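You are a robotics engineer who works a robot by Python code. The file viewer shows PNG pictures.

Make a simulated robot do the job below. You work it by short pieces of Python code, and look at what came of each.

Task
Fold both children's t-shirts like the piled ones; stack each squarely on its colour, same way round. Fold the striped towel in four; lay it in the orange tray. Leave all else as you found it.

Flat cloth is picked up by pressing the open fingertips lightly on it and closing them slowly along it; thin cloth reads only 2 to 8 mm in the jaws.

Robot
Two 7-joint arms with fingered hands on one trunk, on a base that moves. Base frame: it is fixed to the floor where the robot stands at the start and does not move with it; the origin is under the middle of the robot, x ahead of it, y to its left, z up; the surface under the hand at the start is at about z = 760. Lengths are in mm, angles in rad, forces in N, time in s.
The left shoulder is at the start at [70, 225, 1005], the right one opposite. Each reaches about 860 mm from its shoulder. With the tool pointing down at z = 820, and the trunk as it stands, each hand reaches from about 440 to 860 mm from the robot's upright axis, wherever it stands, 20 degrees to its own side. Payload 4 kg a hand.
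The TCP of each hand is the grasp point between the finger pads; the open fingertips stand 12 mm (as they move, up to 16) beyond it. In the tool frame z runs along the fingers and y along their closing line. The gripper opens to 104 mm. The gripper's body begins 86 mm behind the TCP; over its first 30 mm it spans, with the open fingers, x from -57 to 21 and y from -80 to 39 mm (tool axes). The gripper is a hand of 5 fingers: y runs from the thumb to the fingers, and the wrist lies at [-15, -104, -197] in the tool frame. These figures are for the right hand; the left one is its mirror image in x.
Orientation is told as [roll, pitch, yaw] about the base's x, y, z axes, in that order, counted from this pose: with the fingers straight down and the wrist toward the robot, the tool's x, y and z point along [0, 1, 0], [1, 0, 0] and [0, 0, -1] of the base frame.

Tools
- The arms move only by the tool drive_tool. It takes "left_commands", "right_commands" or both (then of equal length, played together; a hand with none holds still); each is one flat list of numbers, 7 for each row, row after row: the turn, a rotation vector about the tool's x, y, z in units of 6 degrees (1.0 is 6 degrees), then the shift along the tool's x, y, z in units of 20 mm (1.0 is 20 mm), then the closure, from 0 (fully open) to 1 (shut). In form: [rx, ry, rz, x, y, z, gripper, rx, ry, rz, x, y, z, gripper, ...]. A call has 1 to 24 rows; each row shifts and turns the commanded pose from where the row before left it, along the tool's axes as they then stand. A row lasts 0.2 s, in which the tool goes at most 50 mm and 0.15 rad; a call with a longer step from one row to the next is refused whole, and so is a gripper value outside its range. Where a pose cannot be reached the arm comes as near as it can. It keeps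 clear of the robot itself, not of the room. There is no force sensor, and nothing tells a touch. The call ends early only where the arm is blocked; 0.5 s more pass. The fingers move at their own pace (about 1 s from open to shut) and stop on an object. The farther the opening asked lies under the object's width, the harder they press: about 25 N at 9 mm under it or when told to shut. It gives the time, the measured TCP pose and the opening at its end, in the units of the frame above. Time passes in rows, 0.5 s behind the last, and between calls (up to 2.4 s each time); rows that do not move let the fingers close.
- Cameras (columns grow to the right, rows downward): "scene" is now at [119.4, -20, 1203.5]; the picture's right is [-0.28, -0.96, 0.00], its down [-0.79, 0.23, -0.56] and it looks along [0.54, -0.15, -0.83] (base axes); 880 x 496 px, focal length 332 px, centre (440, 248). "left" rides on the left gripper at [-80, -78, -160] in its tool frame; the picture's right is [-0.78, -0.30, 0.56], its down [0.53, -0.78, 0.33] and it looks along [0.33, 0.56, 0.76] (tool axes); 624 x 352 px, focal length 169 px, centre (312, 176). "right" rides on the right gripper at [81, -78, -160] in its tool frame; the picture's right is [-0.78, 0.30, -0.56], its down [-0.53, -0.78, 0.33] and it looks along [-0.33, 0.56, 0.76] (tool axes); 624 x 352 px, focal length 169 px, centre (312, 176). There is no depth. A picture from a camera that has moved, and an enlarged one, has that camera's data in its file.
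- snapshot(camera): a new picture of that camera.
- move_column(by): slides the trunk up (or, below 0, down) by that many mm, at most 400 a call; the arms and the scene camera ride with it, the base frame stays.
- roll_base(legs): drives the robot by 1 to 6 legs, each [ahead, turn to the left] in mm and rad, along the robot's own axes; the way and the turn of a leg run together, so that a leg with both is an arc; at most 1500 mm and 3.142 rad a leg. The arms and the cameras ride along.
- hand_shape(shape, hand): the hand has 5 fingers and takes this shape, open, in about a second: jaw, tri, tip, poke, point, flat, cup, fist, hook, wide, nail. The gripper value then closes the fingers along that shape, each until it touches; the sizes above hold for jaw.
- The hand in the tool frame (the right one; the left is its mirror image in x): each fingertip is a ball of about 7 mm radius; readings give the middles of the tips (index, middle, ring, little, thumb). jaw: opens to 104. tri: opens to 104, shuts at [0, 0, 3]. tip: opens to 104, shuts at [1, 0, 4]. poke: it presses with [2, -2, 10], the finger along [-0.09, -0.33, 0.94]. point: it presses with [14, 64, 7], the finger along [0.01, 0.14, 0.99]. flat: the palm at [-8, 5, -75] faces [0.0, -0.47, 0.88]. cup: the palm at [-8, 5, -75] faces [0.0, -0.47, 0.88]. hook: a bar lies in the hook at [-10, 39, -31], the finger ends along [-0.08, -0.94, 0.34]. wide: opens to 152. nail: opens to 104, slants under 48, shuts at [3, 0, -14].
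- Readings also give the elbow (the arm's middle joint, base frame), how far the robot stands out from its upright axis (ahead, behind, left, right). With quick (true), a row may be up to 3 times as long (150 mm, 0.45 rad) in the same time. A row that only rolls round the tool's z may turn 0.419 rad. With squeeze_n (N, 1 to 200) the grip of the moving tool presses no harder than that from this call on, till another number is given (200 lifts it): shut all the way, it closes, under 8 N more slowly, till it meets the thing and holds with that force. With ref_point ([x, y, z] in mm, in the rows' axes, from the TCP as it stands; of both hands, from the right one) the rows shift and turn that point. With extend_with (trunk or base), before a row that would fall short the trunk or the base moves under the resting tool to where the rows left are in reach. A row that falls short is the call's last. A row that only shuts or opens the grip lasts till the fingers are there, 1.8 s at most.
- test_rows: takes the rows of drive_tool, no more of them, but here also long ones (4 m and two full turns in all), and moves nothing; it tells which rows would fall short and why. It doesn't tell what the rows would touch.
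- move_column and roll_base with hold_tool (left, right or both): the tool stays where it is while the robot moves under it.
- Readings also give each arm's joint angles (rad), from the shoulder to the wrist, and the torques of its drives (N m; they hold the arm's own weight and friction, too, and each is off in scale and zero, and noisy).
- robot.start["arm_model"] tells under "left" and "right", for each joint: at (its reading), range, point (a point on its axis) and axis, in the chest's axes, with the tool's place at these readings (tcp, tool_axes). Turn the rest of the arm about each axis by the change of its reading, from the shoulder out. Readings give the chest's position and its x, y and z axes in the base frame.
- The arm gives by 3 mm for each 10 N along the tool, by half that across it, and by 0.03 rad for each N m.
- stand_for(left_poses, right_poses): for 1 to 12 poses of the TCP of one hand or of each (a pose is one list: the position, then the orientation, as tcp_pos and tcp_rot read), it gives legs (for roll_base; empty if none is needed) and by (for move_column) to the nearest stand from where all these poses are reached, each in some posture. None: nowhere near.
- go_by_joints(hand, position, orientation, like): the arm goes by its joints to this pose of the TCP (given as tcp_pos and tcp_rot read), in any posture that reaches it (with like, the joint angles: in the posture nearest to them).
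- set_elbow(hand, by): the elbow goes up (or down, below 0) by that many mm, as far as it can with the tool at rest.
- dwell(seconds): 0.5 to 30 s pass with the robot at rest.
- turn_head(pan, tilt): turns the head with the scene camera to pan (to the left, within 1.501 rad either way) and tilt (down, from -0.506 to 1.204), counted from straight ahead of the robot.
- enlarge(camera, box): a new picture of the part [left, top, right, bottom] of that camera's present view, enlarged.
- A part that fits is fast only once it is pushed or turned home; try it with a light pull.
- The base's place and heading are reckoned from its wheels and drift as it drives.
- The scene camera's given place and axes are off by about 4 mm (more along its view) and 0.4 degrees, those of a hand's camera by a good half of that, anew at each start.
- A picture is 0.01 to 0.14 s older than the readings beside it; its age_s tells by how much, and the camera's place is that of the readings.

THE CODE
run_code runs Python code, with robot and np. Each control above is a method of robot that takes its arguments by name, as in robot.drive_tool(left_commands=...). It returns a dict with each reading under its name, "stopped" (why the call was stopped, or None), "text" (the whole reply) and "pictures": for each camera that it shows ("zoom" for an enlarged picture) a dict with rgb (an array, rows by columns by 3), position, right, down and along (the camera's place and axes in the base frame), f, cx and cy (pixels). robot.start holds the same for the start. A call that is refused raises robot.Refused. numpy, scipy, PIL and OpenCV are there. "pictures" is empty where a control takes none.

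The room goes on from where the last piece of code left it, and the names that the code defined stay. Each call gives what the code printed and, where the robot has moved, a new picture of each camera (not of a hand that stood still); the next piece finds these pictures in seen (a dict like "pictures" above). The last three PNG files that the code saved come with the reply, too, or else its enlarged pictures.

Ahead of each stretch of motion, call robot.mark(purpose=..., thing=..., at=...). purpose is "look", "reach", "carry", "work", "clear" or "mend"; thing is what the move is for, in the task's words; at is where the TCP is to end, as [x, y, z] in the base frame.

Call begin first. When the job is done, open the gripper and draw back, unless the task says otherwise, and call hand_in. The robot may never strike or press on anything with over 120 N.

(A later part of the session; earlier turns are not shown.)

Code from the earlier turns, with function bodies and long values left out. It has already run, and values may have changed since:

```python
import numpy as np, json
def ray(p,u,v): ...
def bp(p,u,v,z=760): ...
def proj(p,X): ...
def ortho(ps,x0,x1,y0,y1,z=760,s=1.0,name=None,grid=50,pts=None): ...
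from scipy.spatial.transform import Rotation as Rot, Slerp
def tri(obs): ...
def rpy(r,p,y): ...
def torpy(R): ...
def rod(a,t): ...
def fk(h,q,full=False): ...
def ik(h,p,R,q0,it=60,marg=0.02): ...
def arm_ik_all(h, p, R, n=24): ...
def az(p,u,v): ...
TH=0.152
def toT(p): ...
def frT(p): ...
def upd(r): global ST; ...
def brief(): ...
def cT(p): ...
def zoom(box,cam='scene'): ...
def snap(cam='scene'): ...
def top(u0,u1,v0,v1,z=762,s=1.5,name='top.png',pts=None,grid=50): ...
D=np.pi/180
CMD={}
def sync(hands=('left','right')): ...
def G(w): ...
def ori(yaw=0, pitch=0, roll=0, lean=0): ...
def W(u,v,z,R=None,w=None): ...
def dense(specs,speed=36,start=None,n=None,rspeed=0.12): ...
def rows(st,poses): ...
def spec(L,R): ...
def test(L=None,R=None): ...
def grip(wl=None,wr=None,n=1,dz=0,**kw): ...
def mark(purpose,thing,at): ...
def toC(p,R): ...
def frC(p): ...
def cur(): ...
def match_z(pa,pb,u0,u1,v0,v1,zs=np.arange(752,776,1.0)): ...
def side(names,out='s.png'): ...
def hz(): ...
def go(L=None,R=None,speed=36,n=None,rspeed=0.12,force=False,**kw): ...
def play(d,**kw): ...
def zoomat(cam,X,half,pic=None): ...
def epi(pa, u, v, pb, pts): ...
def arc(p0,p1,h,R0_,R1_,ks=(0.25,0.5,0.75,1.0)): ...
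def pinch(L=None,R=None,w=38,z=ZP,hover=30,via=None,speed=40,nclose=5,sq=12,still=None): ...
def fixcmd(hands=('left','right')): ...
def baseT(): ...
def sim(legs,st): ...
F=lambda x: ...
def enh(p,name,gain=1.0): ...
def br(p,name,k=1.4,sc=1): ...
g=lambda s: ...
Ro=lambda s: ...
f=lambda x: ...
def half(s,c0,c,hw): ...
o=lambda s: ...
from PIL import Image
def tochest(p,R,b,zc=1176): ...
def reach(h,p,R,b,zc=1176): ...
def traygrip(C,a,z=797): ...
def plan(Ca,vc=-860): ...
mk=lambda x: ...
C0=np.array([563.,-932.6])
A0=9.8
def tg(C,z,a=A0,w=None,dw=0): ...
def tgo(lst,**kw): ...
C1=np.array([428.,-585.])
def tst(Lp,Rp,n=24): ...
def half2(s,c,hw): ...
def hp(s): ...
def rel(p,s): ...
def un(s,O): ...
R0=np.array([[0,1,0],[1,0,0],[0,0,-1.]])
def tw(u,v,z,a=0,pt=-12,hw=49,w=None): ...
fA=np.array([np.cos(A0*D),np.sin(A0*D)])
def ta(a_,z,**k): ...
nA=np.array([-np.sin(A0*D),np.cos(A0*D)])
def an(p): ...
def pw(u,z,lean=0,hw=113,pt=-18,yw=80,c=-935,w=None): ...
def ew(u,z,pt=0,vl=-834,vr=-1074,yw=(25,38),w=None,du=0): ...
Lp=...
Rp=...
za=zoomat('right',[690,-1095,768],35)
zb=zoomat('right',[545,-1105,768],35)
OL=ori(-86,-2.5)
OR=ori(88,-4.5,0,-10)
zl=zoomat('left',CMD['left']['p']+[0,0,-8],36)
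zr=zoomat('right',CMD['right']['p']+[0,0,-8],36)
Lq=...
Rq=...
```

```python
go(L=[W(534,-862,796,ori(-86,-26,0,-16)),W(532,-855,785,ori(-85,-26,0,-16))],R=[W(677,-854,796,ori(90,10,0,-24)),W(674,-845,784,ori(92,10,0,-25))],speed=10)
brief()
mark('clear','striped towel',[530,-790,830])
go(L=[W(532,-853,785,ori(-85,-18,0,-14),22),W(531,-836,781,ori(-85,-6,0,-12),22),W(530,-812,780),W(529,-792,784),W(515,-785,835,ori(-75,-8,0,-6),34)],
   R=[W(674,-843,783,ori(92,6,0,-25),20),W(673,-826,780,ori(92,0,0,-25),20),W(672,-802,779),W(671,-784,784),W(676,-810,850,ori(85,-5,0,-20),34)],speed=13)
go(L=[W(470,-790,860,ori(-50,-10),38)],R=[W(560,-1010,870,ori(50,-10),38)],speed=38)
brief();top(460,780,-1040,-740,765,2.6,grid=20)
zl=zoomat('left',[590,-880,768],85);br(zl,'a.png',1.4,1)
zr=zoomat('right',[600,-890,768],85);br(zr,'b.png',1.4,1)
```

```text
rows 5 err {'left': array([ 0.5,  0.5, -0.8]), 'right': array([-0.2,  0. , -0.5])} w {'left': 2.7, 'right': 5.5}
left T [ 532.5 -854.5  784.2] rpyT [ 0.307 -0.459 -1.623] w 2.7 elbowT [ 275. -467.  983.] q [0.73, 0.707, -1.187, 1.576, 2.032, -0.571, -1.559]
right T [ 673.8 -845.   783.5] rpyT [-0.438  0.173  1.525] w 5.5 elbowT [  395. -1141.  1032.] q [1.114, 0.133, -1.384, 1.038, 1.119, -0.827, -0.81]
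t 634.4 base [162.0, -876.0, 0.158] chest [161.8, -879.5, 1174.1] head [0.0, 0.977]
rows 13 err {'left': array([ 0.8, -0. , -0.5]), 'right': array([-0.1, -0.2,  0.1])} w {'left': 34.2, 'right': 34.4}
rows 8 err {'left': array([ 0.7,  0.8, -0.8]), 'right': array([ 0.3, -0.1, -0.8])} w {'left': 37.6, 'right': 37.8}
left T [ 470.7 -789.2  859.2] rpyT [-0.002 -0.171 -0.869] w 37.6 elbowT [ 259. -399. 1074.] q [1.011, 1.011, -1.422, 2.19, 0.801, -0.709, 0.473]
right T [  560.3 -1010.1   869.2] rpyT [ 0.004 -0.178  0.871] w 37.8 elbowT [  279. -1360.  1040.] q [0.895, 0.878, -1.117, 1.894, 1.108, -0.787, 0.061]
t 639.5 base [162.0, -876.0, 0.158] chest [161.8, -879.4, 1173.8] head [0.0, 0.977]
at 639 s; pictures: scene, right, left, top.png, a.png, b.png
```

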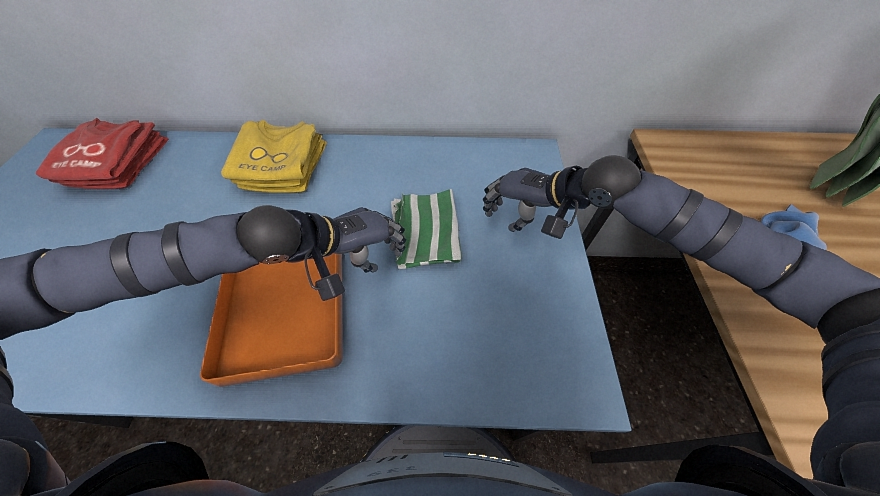

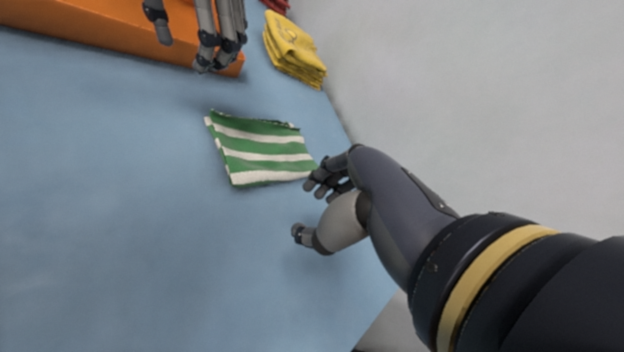

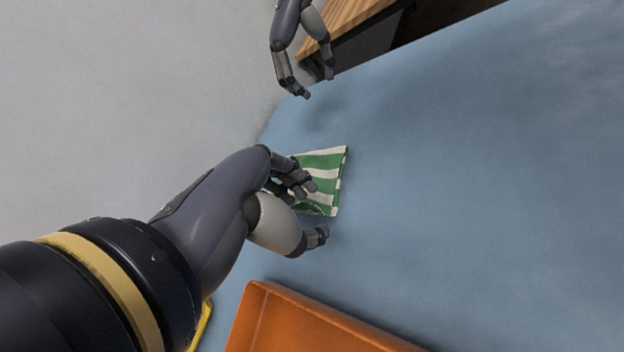

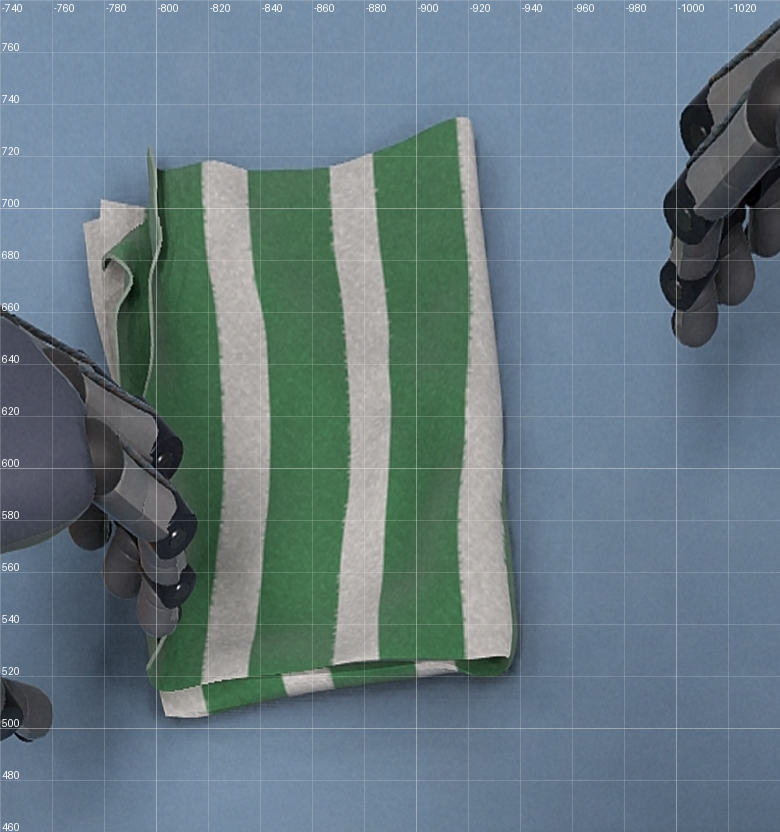

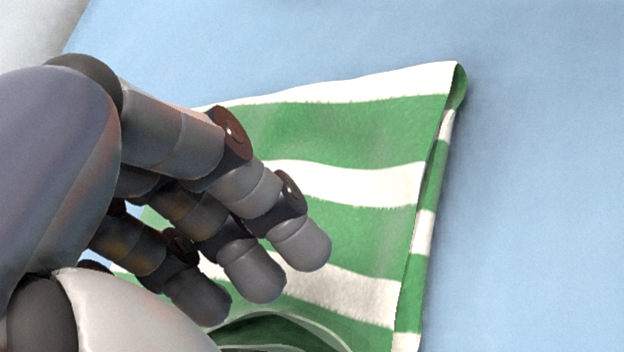

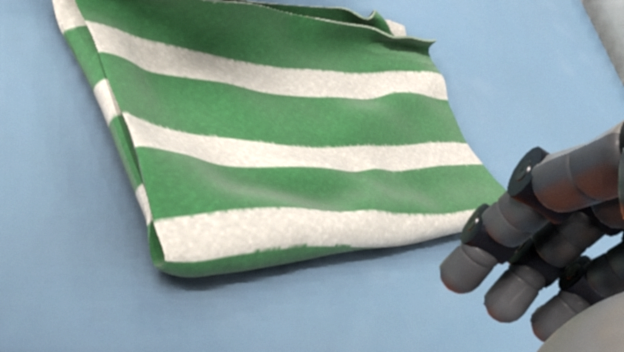

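```python
mark('work','striped towel',[678,-780,777])
OR=ori(75,-10);OL=ori(-88,-4,0,-3);OL2=ori(-88,-4,0,-6)
An=lambda z=774.5:W(612,-914,z)
Lq=[W(528,-826,815,OL,0),W(533,-830,779),W(533,-808,777),W(533,-784,777),W(560,-795,812),W(598,-826,806),W(603,-826,779),W(603,-804,777),W(603,-780,777),W(632,-792,814,OL2),W(672,-824,806),W(677,-824,779.5),W(677,-800,777.5),W(677,-772,777.5),W(660,-765,815)]
Rq=[W(612,-922,812,OR,0),An()]+[An() for i in range(12)]+[W(606,-925,812)]
go(L=Lq,R=Rq,speed=24)
mark('reach','striped towel',[530,-822,772])
go(L=[W(520,-775,850,ori(-35,-10,-5),38)],R=[W(520,-950,850,ori(45,-10,5),38)],speed=38)
brief();top(460,780,-1040,-740,765,2.6,grid=20)
zl=zoomat('left',[600,-850,768],90);br(zl,'a.png',1.4,1)
zr=zoomat('right',[600,-860,768],90);br(zr,'b.png',1.4,1)
```

```text
rows 27 err {'left': array([ 0.3,  0.2, -1.1]), 'right': array([-0. , -0.3, -1.2])} w {'left': 0.0, 'right': 0.0}
rows 9 err {'left': array([ 0.4,  0.7, -1. ]), 'right': array([ 0.5,  0. , -0.9])} w {'left': 37.4, 'right': 38.2}
left T [ 520.4 -774.3  849. ] rpyT [-0.087 -0.176 -0.613] w 37.4 elbowT [ 271. -406. 1077.] q [1.058, 0.974, -1.468, 2.061, 0.709, -0.686, 0.75]
right T [ 520.5 -950.   849.1] rpyT [ 0.089 -0.171  0.785] w 38.2 elbowT [  285. -1335.  1009.] q [0.813, 0.77, -1.138, 1.986, 0.848, -0.85, 0.384]
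t 648.8 base [162.0, -876.0, 0.158] chest [161.8, -879.3, 1174.1] head [0.0, 0.977]
at 649 s; pictures: scene, right, left, top.png, a.png, b.png
```

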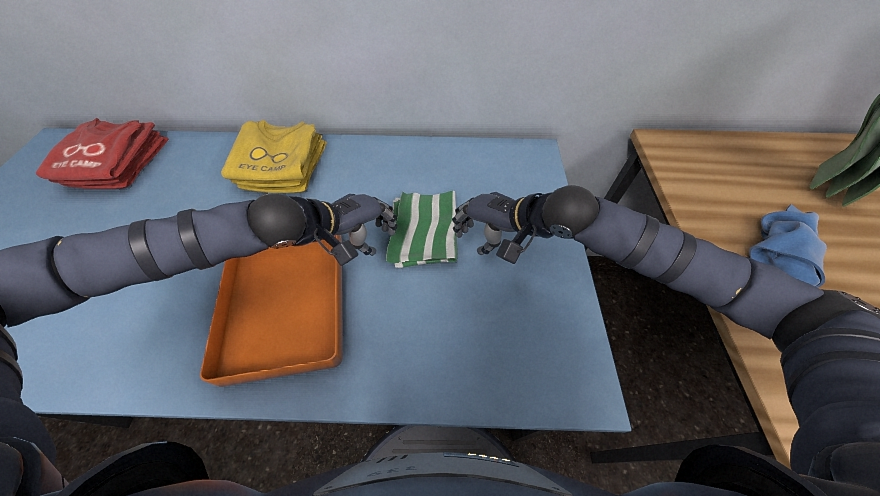

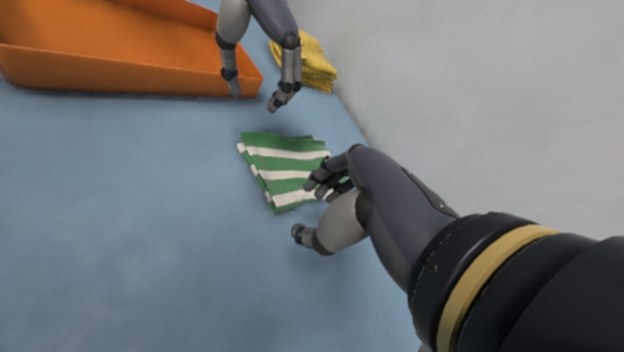

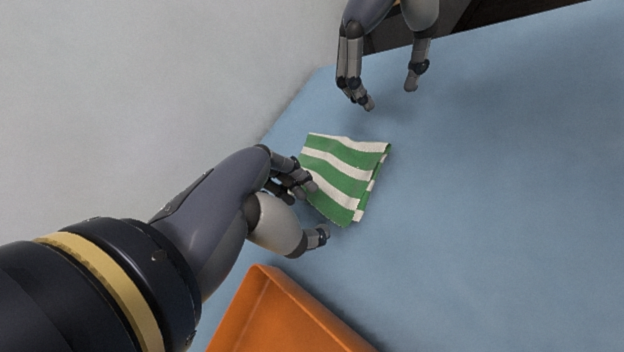

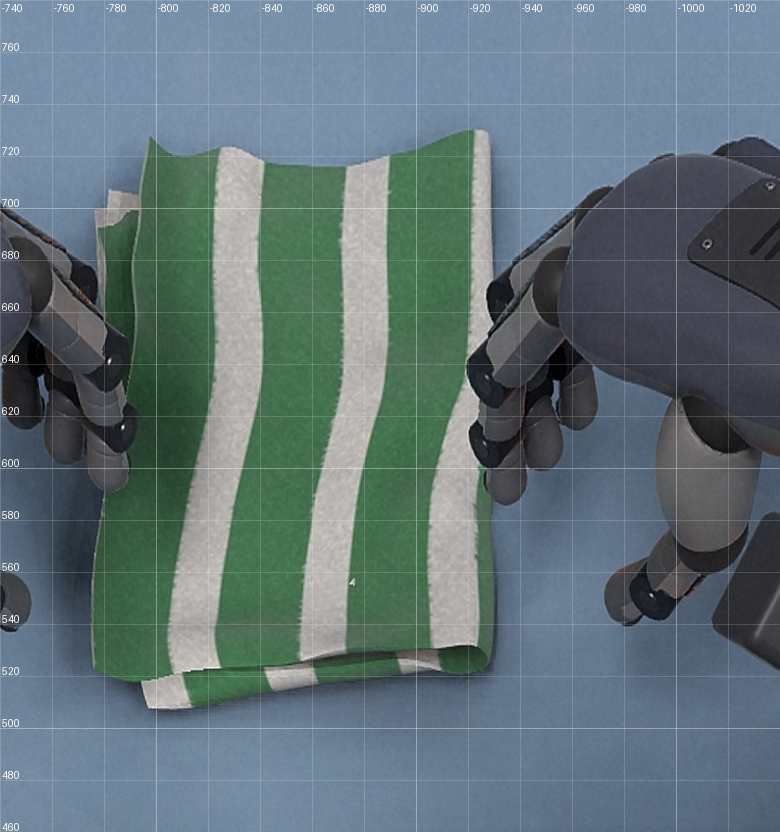

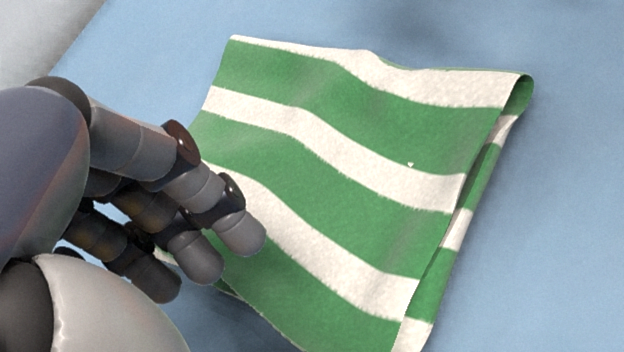

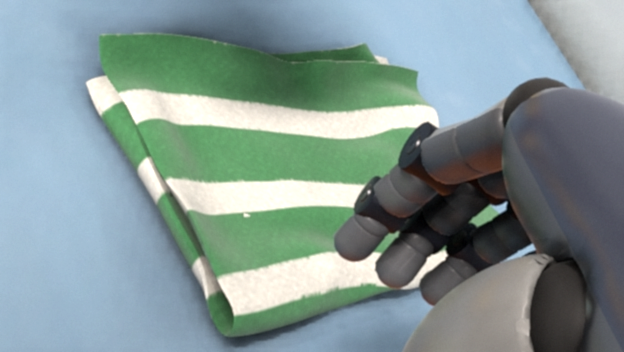

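```python
mark('reach','striped towel',[526,-815,773])
OL=ori(-15,-9,-10);OR=ori(25,-9,10)
pinch(L=(526,-814,OL),R=(535,-907,OR),z=772.3,w=38,hover=36,sq=18,nclose=8)
brief();hz();Image.open('hz.png').save('a.png')
mark('carry','striped towel',[351,-549,783])
go(L=[W(534,-813,826)],R=[W(543,-906,826)],speed=14)
brief()
z1=zoomat('right',CMD['left']['p']+[0,0,-15],42);z2=zoomat('left',CMD['right']['p']+[0,0,-15],42)
Image.fromarray(np.clip(np.vstack([z1['rgb'],z2['rgb']])*1.4,0,255).astype(np.uint8)).save('b.png')
za=zoomat('scene',[540,-860,810],55);br(za,'c.png',1.3,1)
```

```text
rows 15 err {'left': array([ 1. , -0.8,  2.7]), 'right': array([-0. ,  1.6,  1.5])} w {'left': 10.8, 'right': 11.6}
left T [ 527.  -814.8  775. ] rpyT [-0.173 -0.164 -0.267] w 10.8 elbowT [ 278. -456.  999.] q [0.796, 0.754, -1.386, 1.946, 0.244, -0.883, 1.244]
right T [ 535.  -905.4  773.8] rpyT [ 0.18  -0.162  0.436] w 11.6 elbowT [  274. -1273.   941.] q [0.614, 0.543, -1.11, 1.829, 0.375, -0.901, 0.815]
t 653.4 base [162.0, -876.0, 0.158] chest [160.9, -879.6, 1173.7] head [0.0, 0.977]
rows 5 err {'left': array([ 0.6,  0.4, -0.9]), 'right': array([0.4, 0.1, 0. ])} w {'left': 5.3, 'right': 8.9}
left T [ 534.6 -812.6  825.1] rpyT [-0.173 -0.154 -0.264] w 5.3 elbowT [ 291. -449. 1024.] q [0.902, 0.782, -1.367, 2.025, 0.386, -0.969, 1.204]
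right T [ 543.4 -905.9  826. ] rpyT [ 0.178 -0.155  0.434] w 8.9 elbowT [  292. -1275.   958.] q [0.698, 0.55, -1.072, 1.906, 0.471, -1.023, 0.801]
t 655.0 base [162.0, -876.0, 0.158] chest [161.8, -879.4, 1174.3] head [0.0, 0.977]
at 655 s; pictures: scene, right, left, a.png, b.png, c.png
```

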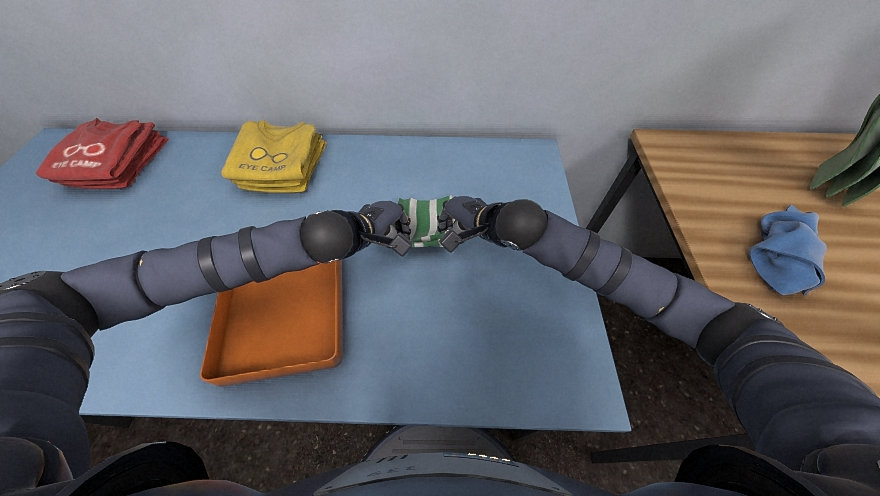

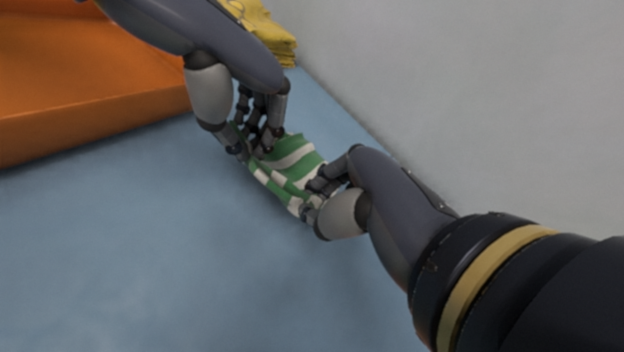

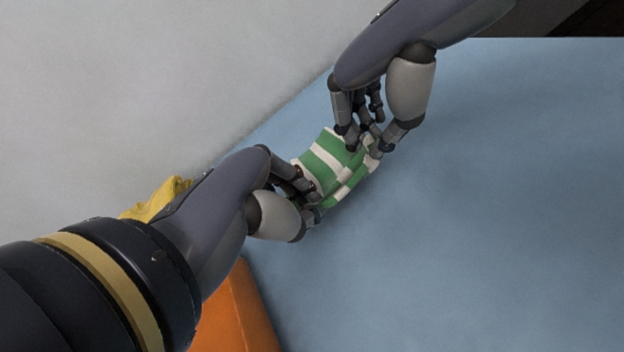

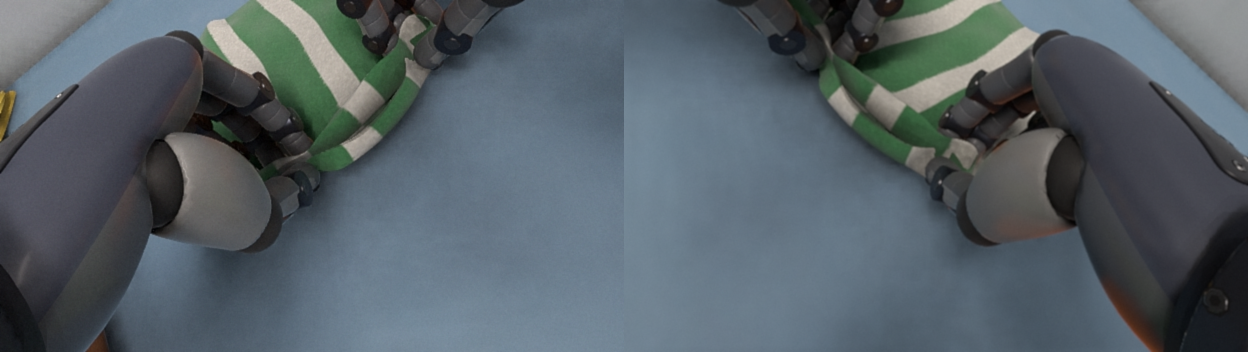

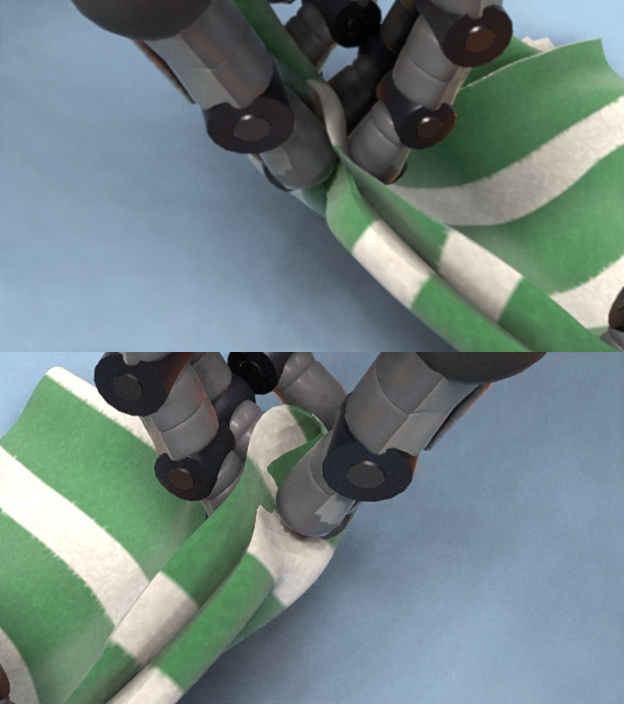

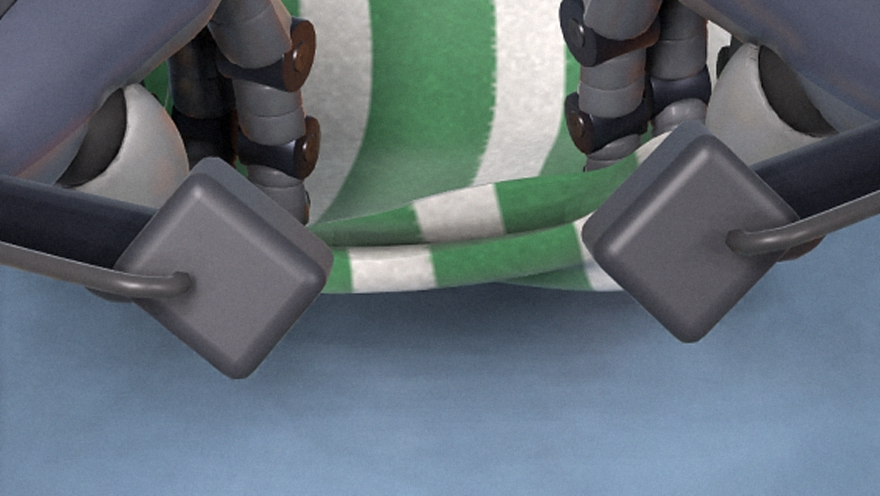

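```python
def tw(u,v,z,a=5.5,pt=-9,hw=46.7,w=None):
    n=np.array([-np.sin(a*D),np.cos(a*D)]);C=np.array([u,v])
    return W(*(C+hw*n),z,ori(-20.5+a,pt,-10),w),W(*(C-hw*n),z,ori(19.5+a,pt,10),w)
def ta(a_,z,n_=-7,**k): return tw(*(C1+a_*fA+n_*nA),z,A0,**k)
carry=[tw(565,-858,900),tw(590,-850,985),tw(580,-800,1048,6.5),tw(540,-670,1052,8.5),ta(82,1048)]
lay=[ta(84,985),ta(70,938),ta(28,878),ta(-25,822,pt=-12),ta(-66,784,pt=-15)]
al=carry+lay
tst([x[0] for x in al],[x[1] for x in al])
tgo(carry,speed=24)
r=robot.dwell(seconds=0.5);upd(r)
brief()
ps=snap('scene');pl=snap('left');pr=snap('right')
za=zoomat('scene',[515,-580,900],150,ps);br(za,'a.png',1.2,1)
zl=zoomat('left',[520,-585,900],120,pl);zr=zoomat('right',[520,-585,900],120,pr)
br(zl,'b.png',1.3,1);br(zr,'c.png',1.3,1)
```

```text
24 every row is in reach
left 
rows 22 err {'left': array([ 0.5,  0.6, -0.6]), 'right': array([-0.3, -0. , -0.9])} w {'left': 4.0, 'right': 8.0}
left T [ 502.3 -531.4 1047.1] rpyT [-0.176 -0.159 -0.185] w 4.0 elbowT [  96. -338. 1183.] q [1.206, 1.627, -1.065, 2.087, 1.574, -0.867, 0.353]
right T [ 517.7 -624.  1047.2] rpyT [ 0.176 -0.159  0.51 ] w 8.0 elbowT [  416. -1035.  1150.] q [1.482, -0.192, -1.335, 1.438, 0.801, -1.288, 1.161]
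t 660.6 base [162.0, -876.0, 0.158] chest [161.8, -879.2, 1173.6] head [0.0, 0.977]
at 661 s; pictures: scene, right, left, a.png, b.png, c.png
```

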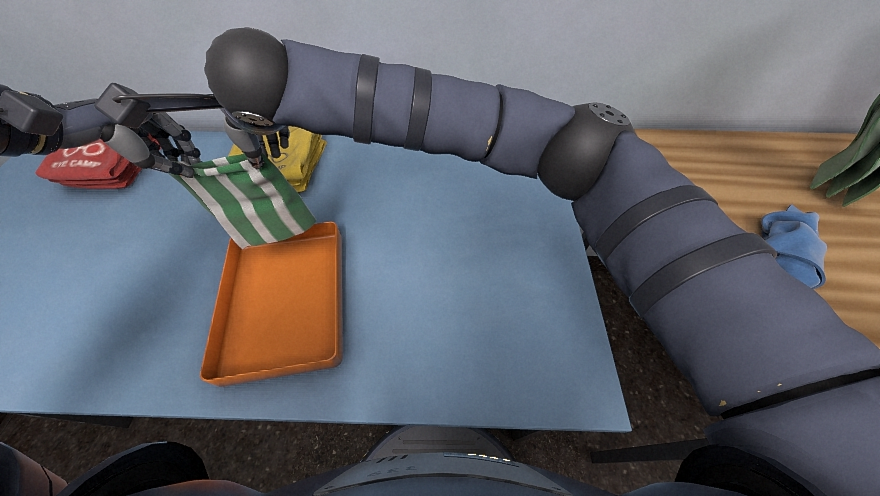

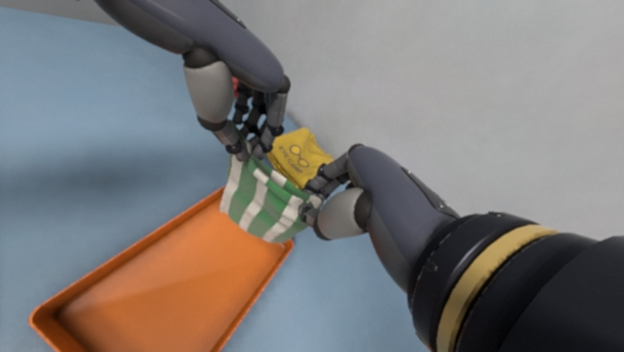

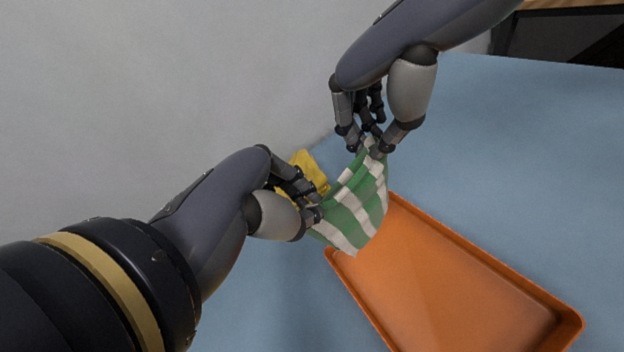

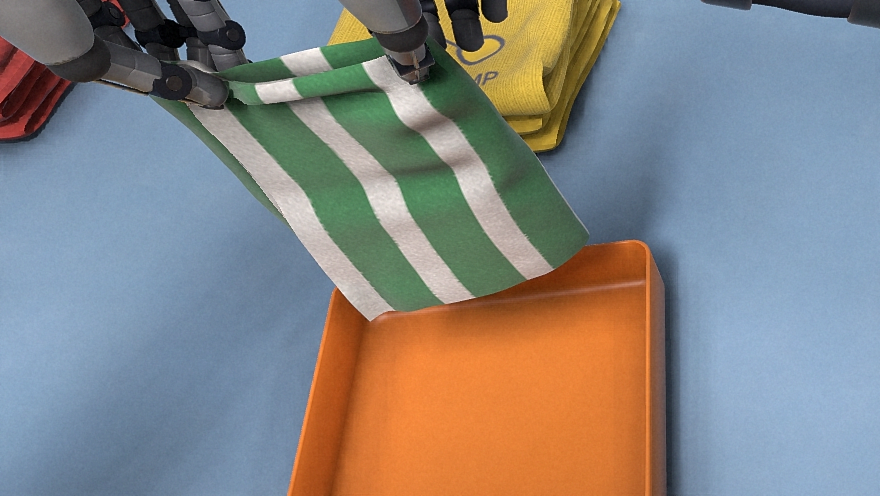

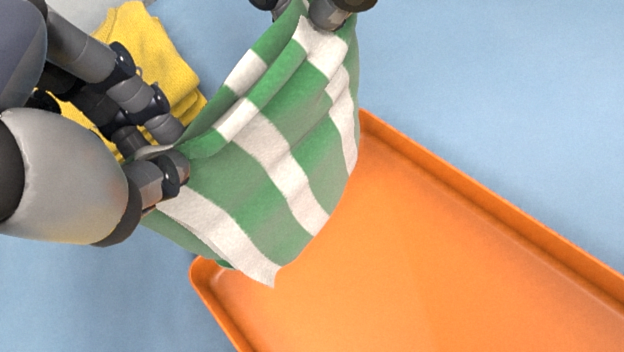

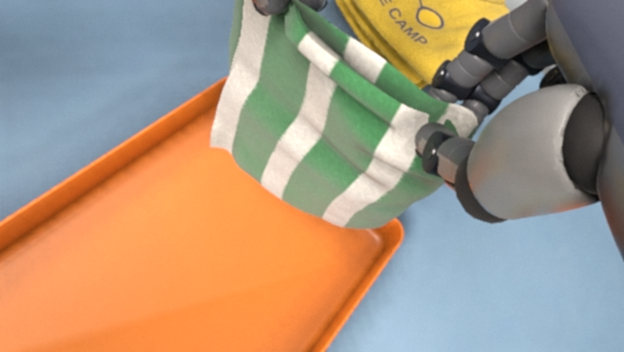

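```python
for nm,ob in [('left',[(za,370,321),(zl,273,288),(zr,211,147)]),('s2',[(za,459,301),(zl,321,226),(zr,272,191)]),('s3',[(za,540,275),(zl,353,168),(zr,333,222)]),('right',[(za,589,236),(zr,398,218)])]:
    p,e=tri(ob);print(nm,an(p),e)
print('tray corners',[an(bp(ps,*q,811)) for q in [(201,378),(341,361),(338,223)]])
```

```text
left [ 75.  57. 851.] [3.5 1.9 1.6]
s2 [ 81.   1. 852.] [2.4 0.9 1.6]
s3 [ 96. -48. 850.] [2.  1.1 1.6]
right [130. -82. 850.] [4. 4.]
tray corners [array([-141.,  103.,  811.]), array([-151., -119.,  811.]), array([ 145., -113.,  811.])]
at 661 s; pictures: none, as the robot has not moved
```

```python
zt=zoomat('scene',[428,-585,800],175,ps)
pts=[C1+a_*fA+n_*nA for a_ in(-149,0,149) for n_ in(-108,0,108)]
ortho([zt],240,620,-740,-430,z=810,s=2.4,name='a.png',grid=20,pts=pts)
```

```text
at 661 s; pictures: a.png
```

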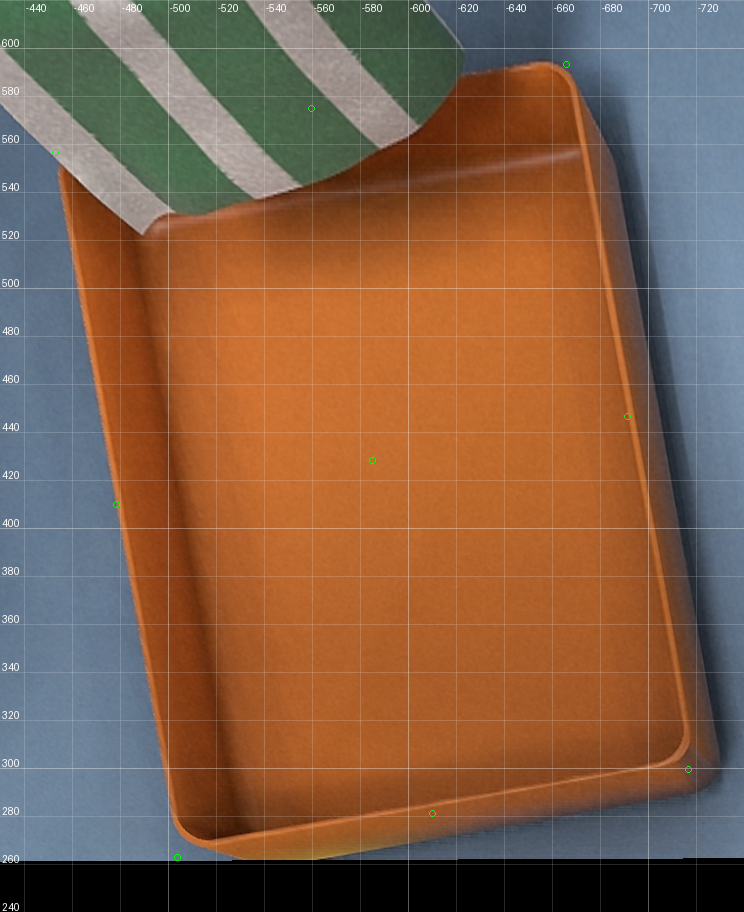

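```python
mark('carry','striped towel',[351,-555,784])
lay=[ta(150,1046,-4),ta(178,1022,-4),ta(160,990,-4),ta(100,962,-4),ta(32,918,-5),ta(-22,864,-5,pt=-11),ta(-56,815,-6,pt=-13),ta(-68,792,-6,pt=-14)]
tgo(lay,speed=22)
brief();hz()
za=zoomat('scene',[440,-585,790],165);br(za,'a.png',1.1,1)
```

```text
rows 22 err {'left': array([-0. , -0.1, -0.5]), 'right': array([-0. , -0.2, -0.9])} w {'left': 2.9, 'right': 4.4}
left T [ 354.  -556.5  791.5] rpyT [-0.174 -0.246 -0.185] w 2.9 elbowT [  22. -347. 1152.] q [1.641, 1.829, -2.559, 2.241, -0.588, -0.239, 1.862]
right T [ 369.9 -648.7  791.1] rpyT [ 0.175 -0.237  0.513] w 4.4 elbowT [  309. -1070.   924.] q [0.703, -0.084, -1.611, 1.707, -0.079, -1.276, 1.342]
t 665.7 base [162.0, -876.0, 0.158] chest [161.5, -879.2, 1174.0] head [0.0, 0.977]
at 666 s; pictures: scene, right, left, hz.png, a.png
```

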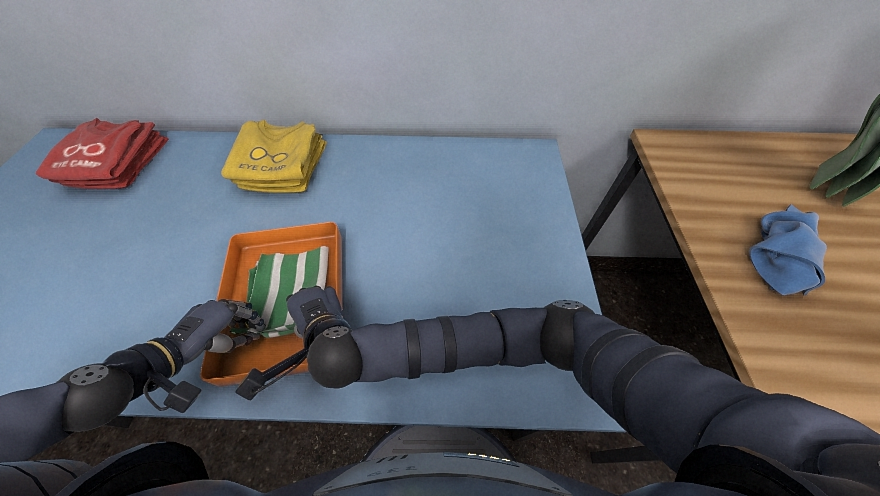

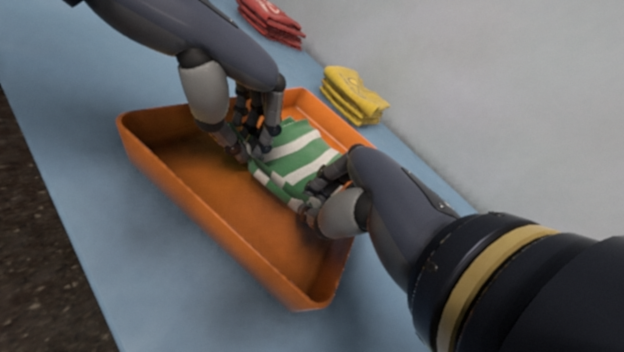

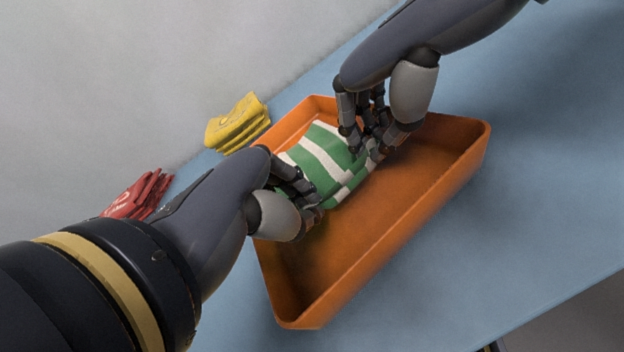

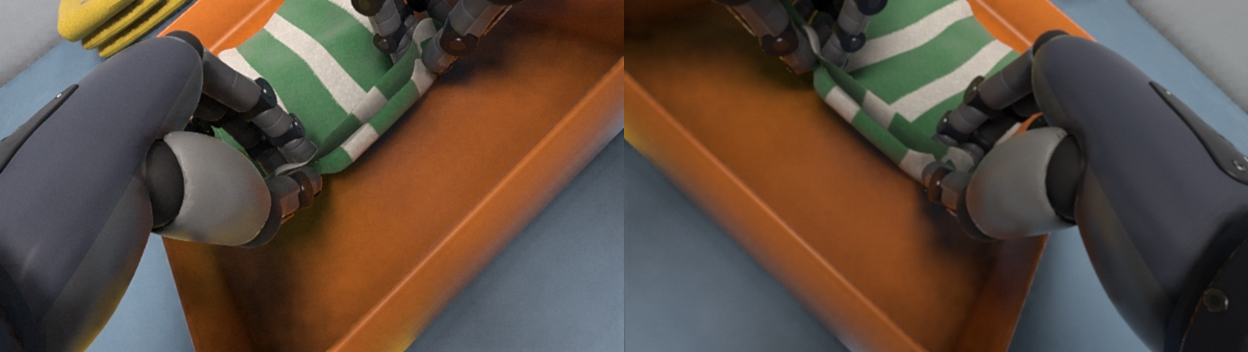

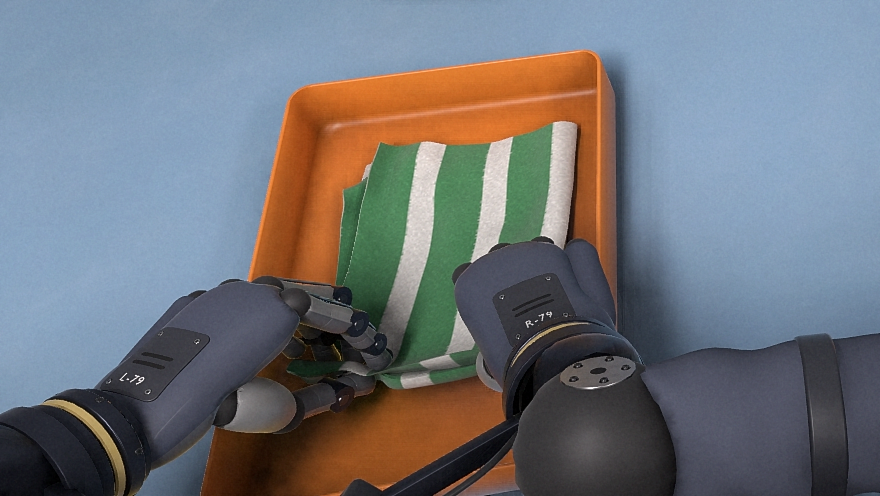

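```python
tgo([ta(-69,785,-6,pt=-12)],speed=8,n=2)
mark('clear','striped towel',[407,-480,850])
tgo([ta(-69,786,-6,pt=-8,w=22),ta(-75,796,-6,pt=-6,w=24),ta(-78,830,-6,pt=-6,w=26)],speed=14)
C1b=C1+3*fA
tgo([tg(C1b,862,w=34)],speed=36)
brief()
zt=zoomat('scene',[428,-585,780],175);br(zt,'b.png',1.1,1)
ortho([zt],260,620,-740,-440,z=770,s=2.4,name='a.png',grid=20)
zl=zoomat('left',[400,-590,772],100);zr=zoomat('right',[400,-590,772],100)
Image.fromarray(np.clip(np.vstack([zl['rgb'],zr['rgb']])*1.25,0,255).astype(np.uint8)).save('c.png')
```

```text
rows 2 err {'left': array([-0.5,  0.1, -0.4]), 'right': array([ 0.1, -0.1, -0.6])} w {'left': 2.9, 'right': 4.4}
rows 5 err {'left': array([-0.6,  0.5, -0.6]), 'right': array([ 0.5, -0.2, -0.5])} w {'left': 24.9, 'right': 26.0}
rows 12 err {'left': array([-0.9,  0.3, -0.8]), 'right': array([-0. ,  0.4, -0.8])} w {'left': 33.2, 'right': 33.8}
left T [ 409.  -479.7  861.2] rpyT [-0.007  0.    -1.396] w 33.2 elbowT [ 239. -408. 1318.] q [-0.698, 2.251, -0.298, 1.738, 0.169, 0.791, 0.815]
right T [ 446.1 -689.6  861.2] rpyT [0.    0.    1.745] w 33.8 elbowT [  410. -1093.  1069.] q [1.243, -0.012, -1.529, 1.395, 1.489, -0.955, -0.419]
t 671.3 base [162.0, -876.0, 0.158] chest [161.5, -879.2, 1174.4] head [0.0, 0.977]
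at 671 s; pictures: scene, right, left, b.png, a.png, c.png
```

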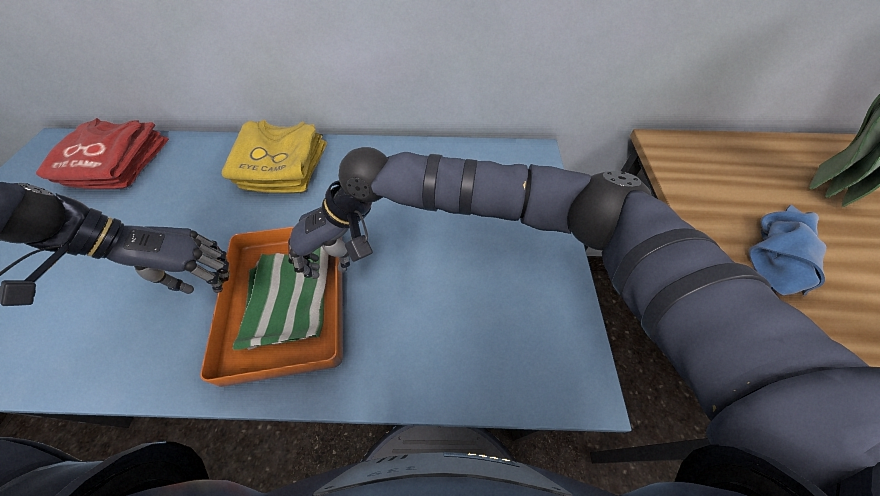

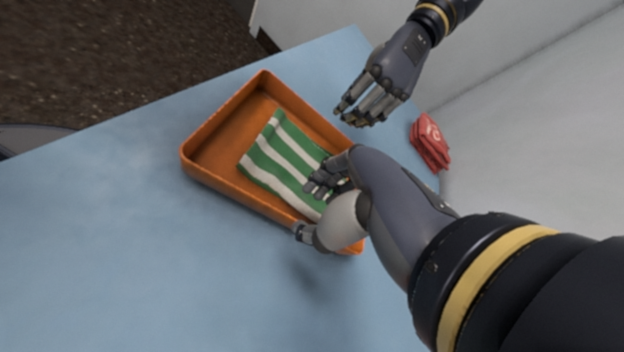

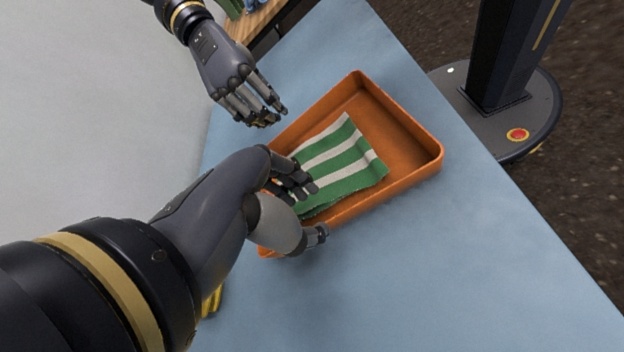

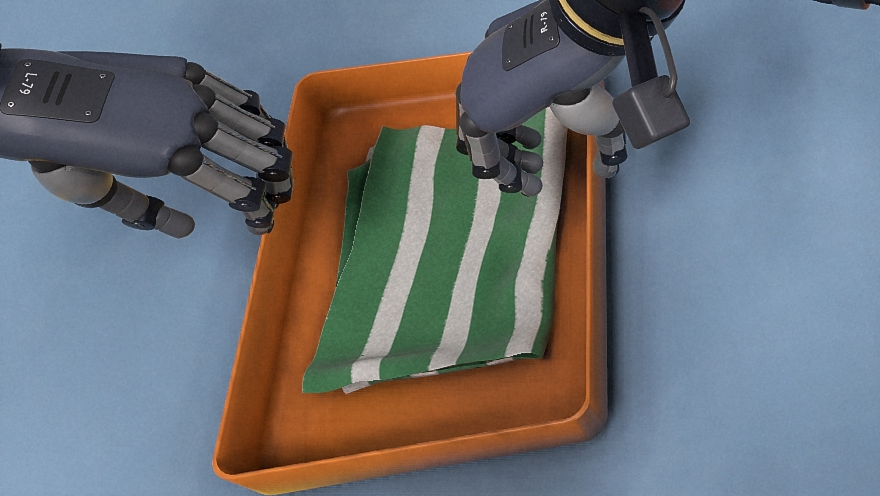

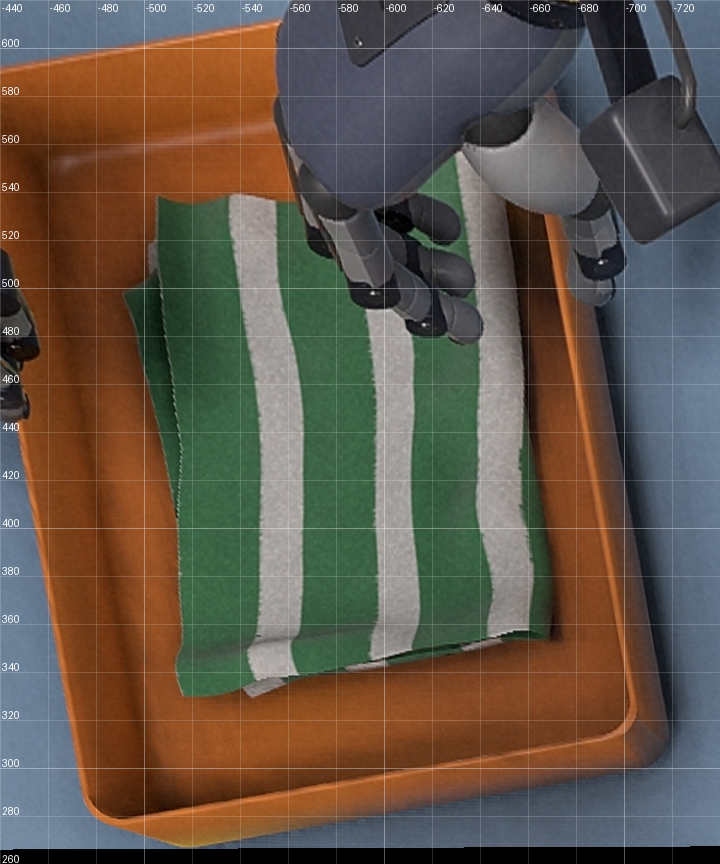

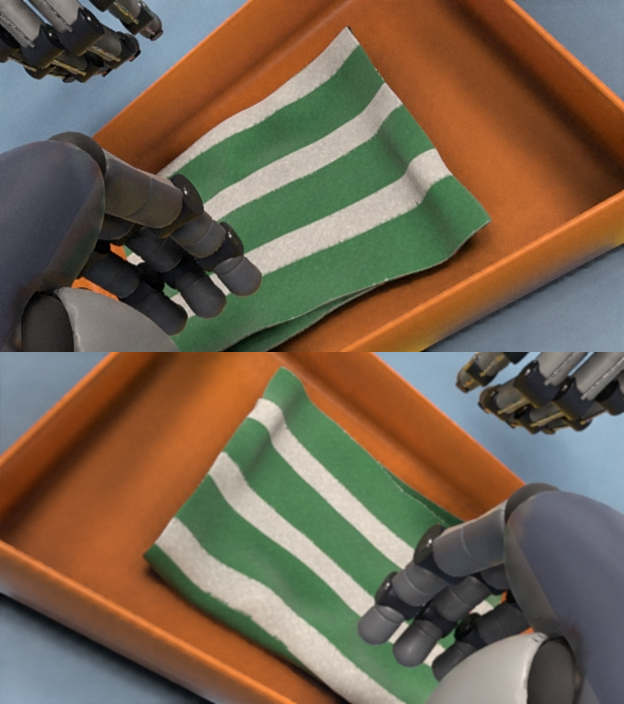

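```python
ret=[tg(C1b,794,w=22),tg(C1b,835),tg(C0*0.2+C1b*0.8,842),tg(C0*0.85+C1b*0.15,836),tg(C0,810),tg(C0,792.5),tg(C0,850)]
tst([x[0] for x in ret],[x[1] for x in ret])
pl=snap('left');pr=snap('right')
ortho([pl],300,480,-540,-420,z=808,s=3,name='a.png',grid=20,pts=[tg(C1b,0)[0]['p']])
ortho([pr],330,510,-750,-630,z=808,s=3,name='b.png',grid=20,pts=[tg(C1b,0)[1]['p']])
Image.fromarray(np.hstack([np.array(Image.open('a.png')),np.array(Image.open('b.png'))])).save('b.png')
print(tri([(zt,303,390),(zl,490,221),(zr,279,17)]),tri([(zt,545,355),(zl,349,27),(zr,144,204)]))
```

```text
17 left hand would fall short: row 12, 13, 14, 15 (row 12: joint 1, 2 at its end (1 is at the shoulder); short by 18.0 mm and 0.0 rad; the last pose is in reach with the trunk moved by -100.0 mm; with extend_with the robot looks for a place from which the rows are in reach)
left 
(array([ 325.2, -523.2,  780.8]), array([3.1, 1.2, 2.7])) (array([ 351.3, -672.2,  779.9]), array([1.9, 0.8, 1.8]))
at 671 s; pictures: scene, a.png, b.png
```

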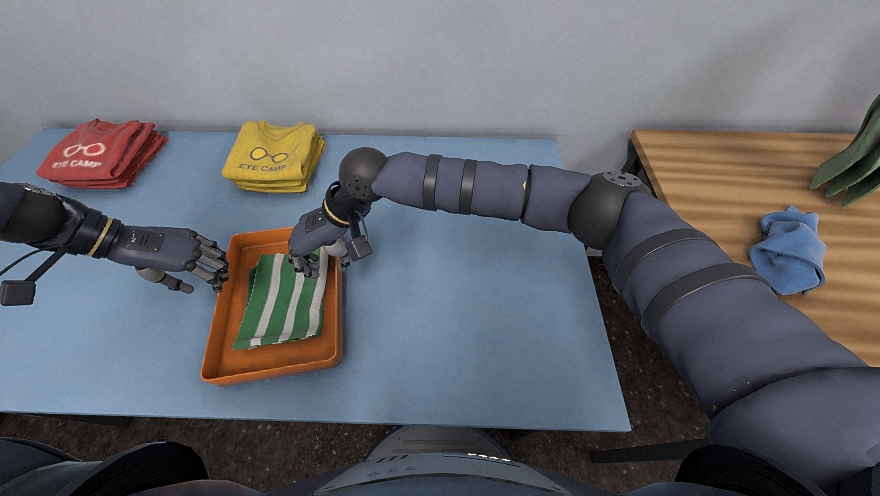

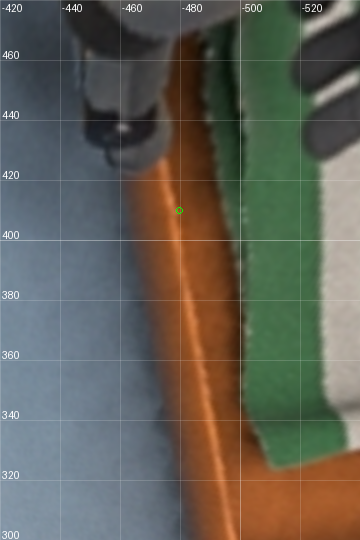

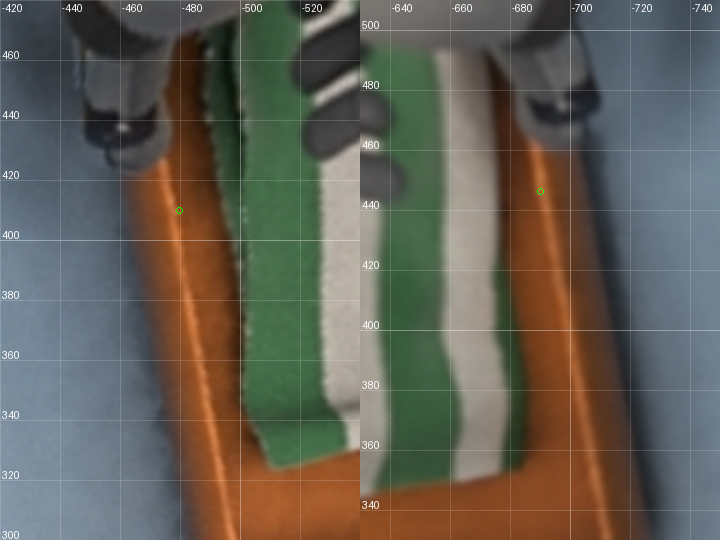

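```python
mark('reach','orange tray',[410,-480,794])
g=tg(C1b,895,w=34)[0]
go(L=[g],speed=30)
Rb=Rot.from_euler('z',TH).as_matrix()@g['R']
eul=Rot.from_matrix(Rb@R0.T).as_euler('xyz')
r=robot.go_by_joints(hand='left',position=[float(x) for x in frT(g['p'])],orientation=[float(x) for x in eul],like=[0.4,1.3,-0.5,1.8,1.9,-1.3,-1.2]);upd(r);print(r['stopped'])
brief()
tst([x[0] for x in ret],[x[1] for x in ret])
```

```text
rows 3 err {'left': array([ 0. ,  0.8, -1.1])} w {'left': 33.2}
None
left T [ 410.  -480.2  895.1] rpyT [ 0.003  0.004 -1.396] w 33.4 elbowT [ 111. -339. 1183.] q [0.129, 1.618, -0.421, 1.78, 2.227, -1.114, -1.459]
right T [ 446.2 -689.9  861. ] rpyT [0.    0.    1.743] w 33.8 elbowT [  410. -1093.  1068.] q [1.244, -0.012, -1.527, 1.396, 1.487, -0.955, -0.415]
t 676.5 base [162.0, -876.0, 0.158] chest [161.6, -879.3, 1173.4] head [0.0, 0.977]
18 every row is in reach
left
at 677 s; pictures: scene, left
```

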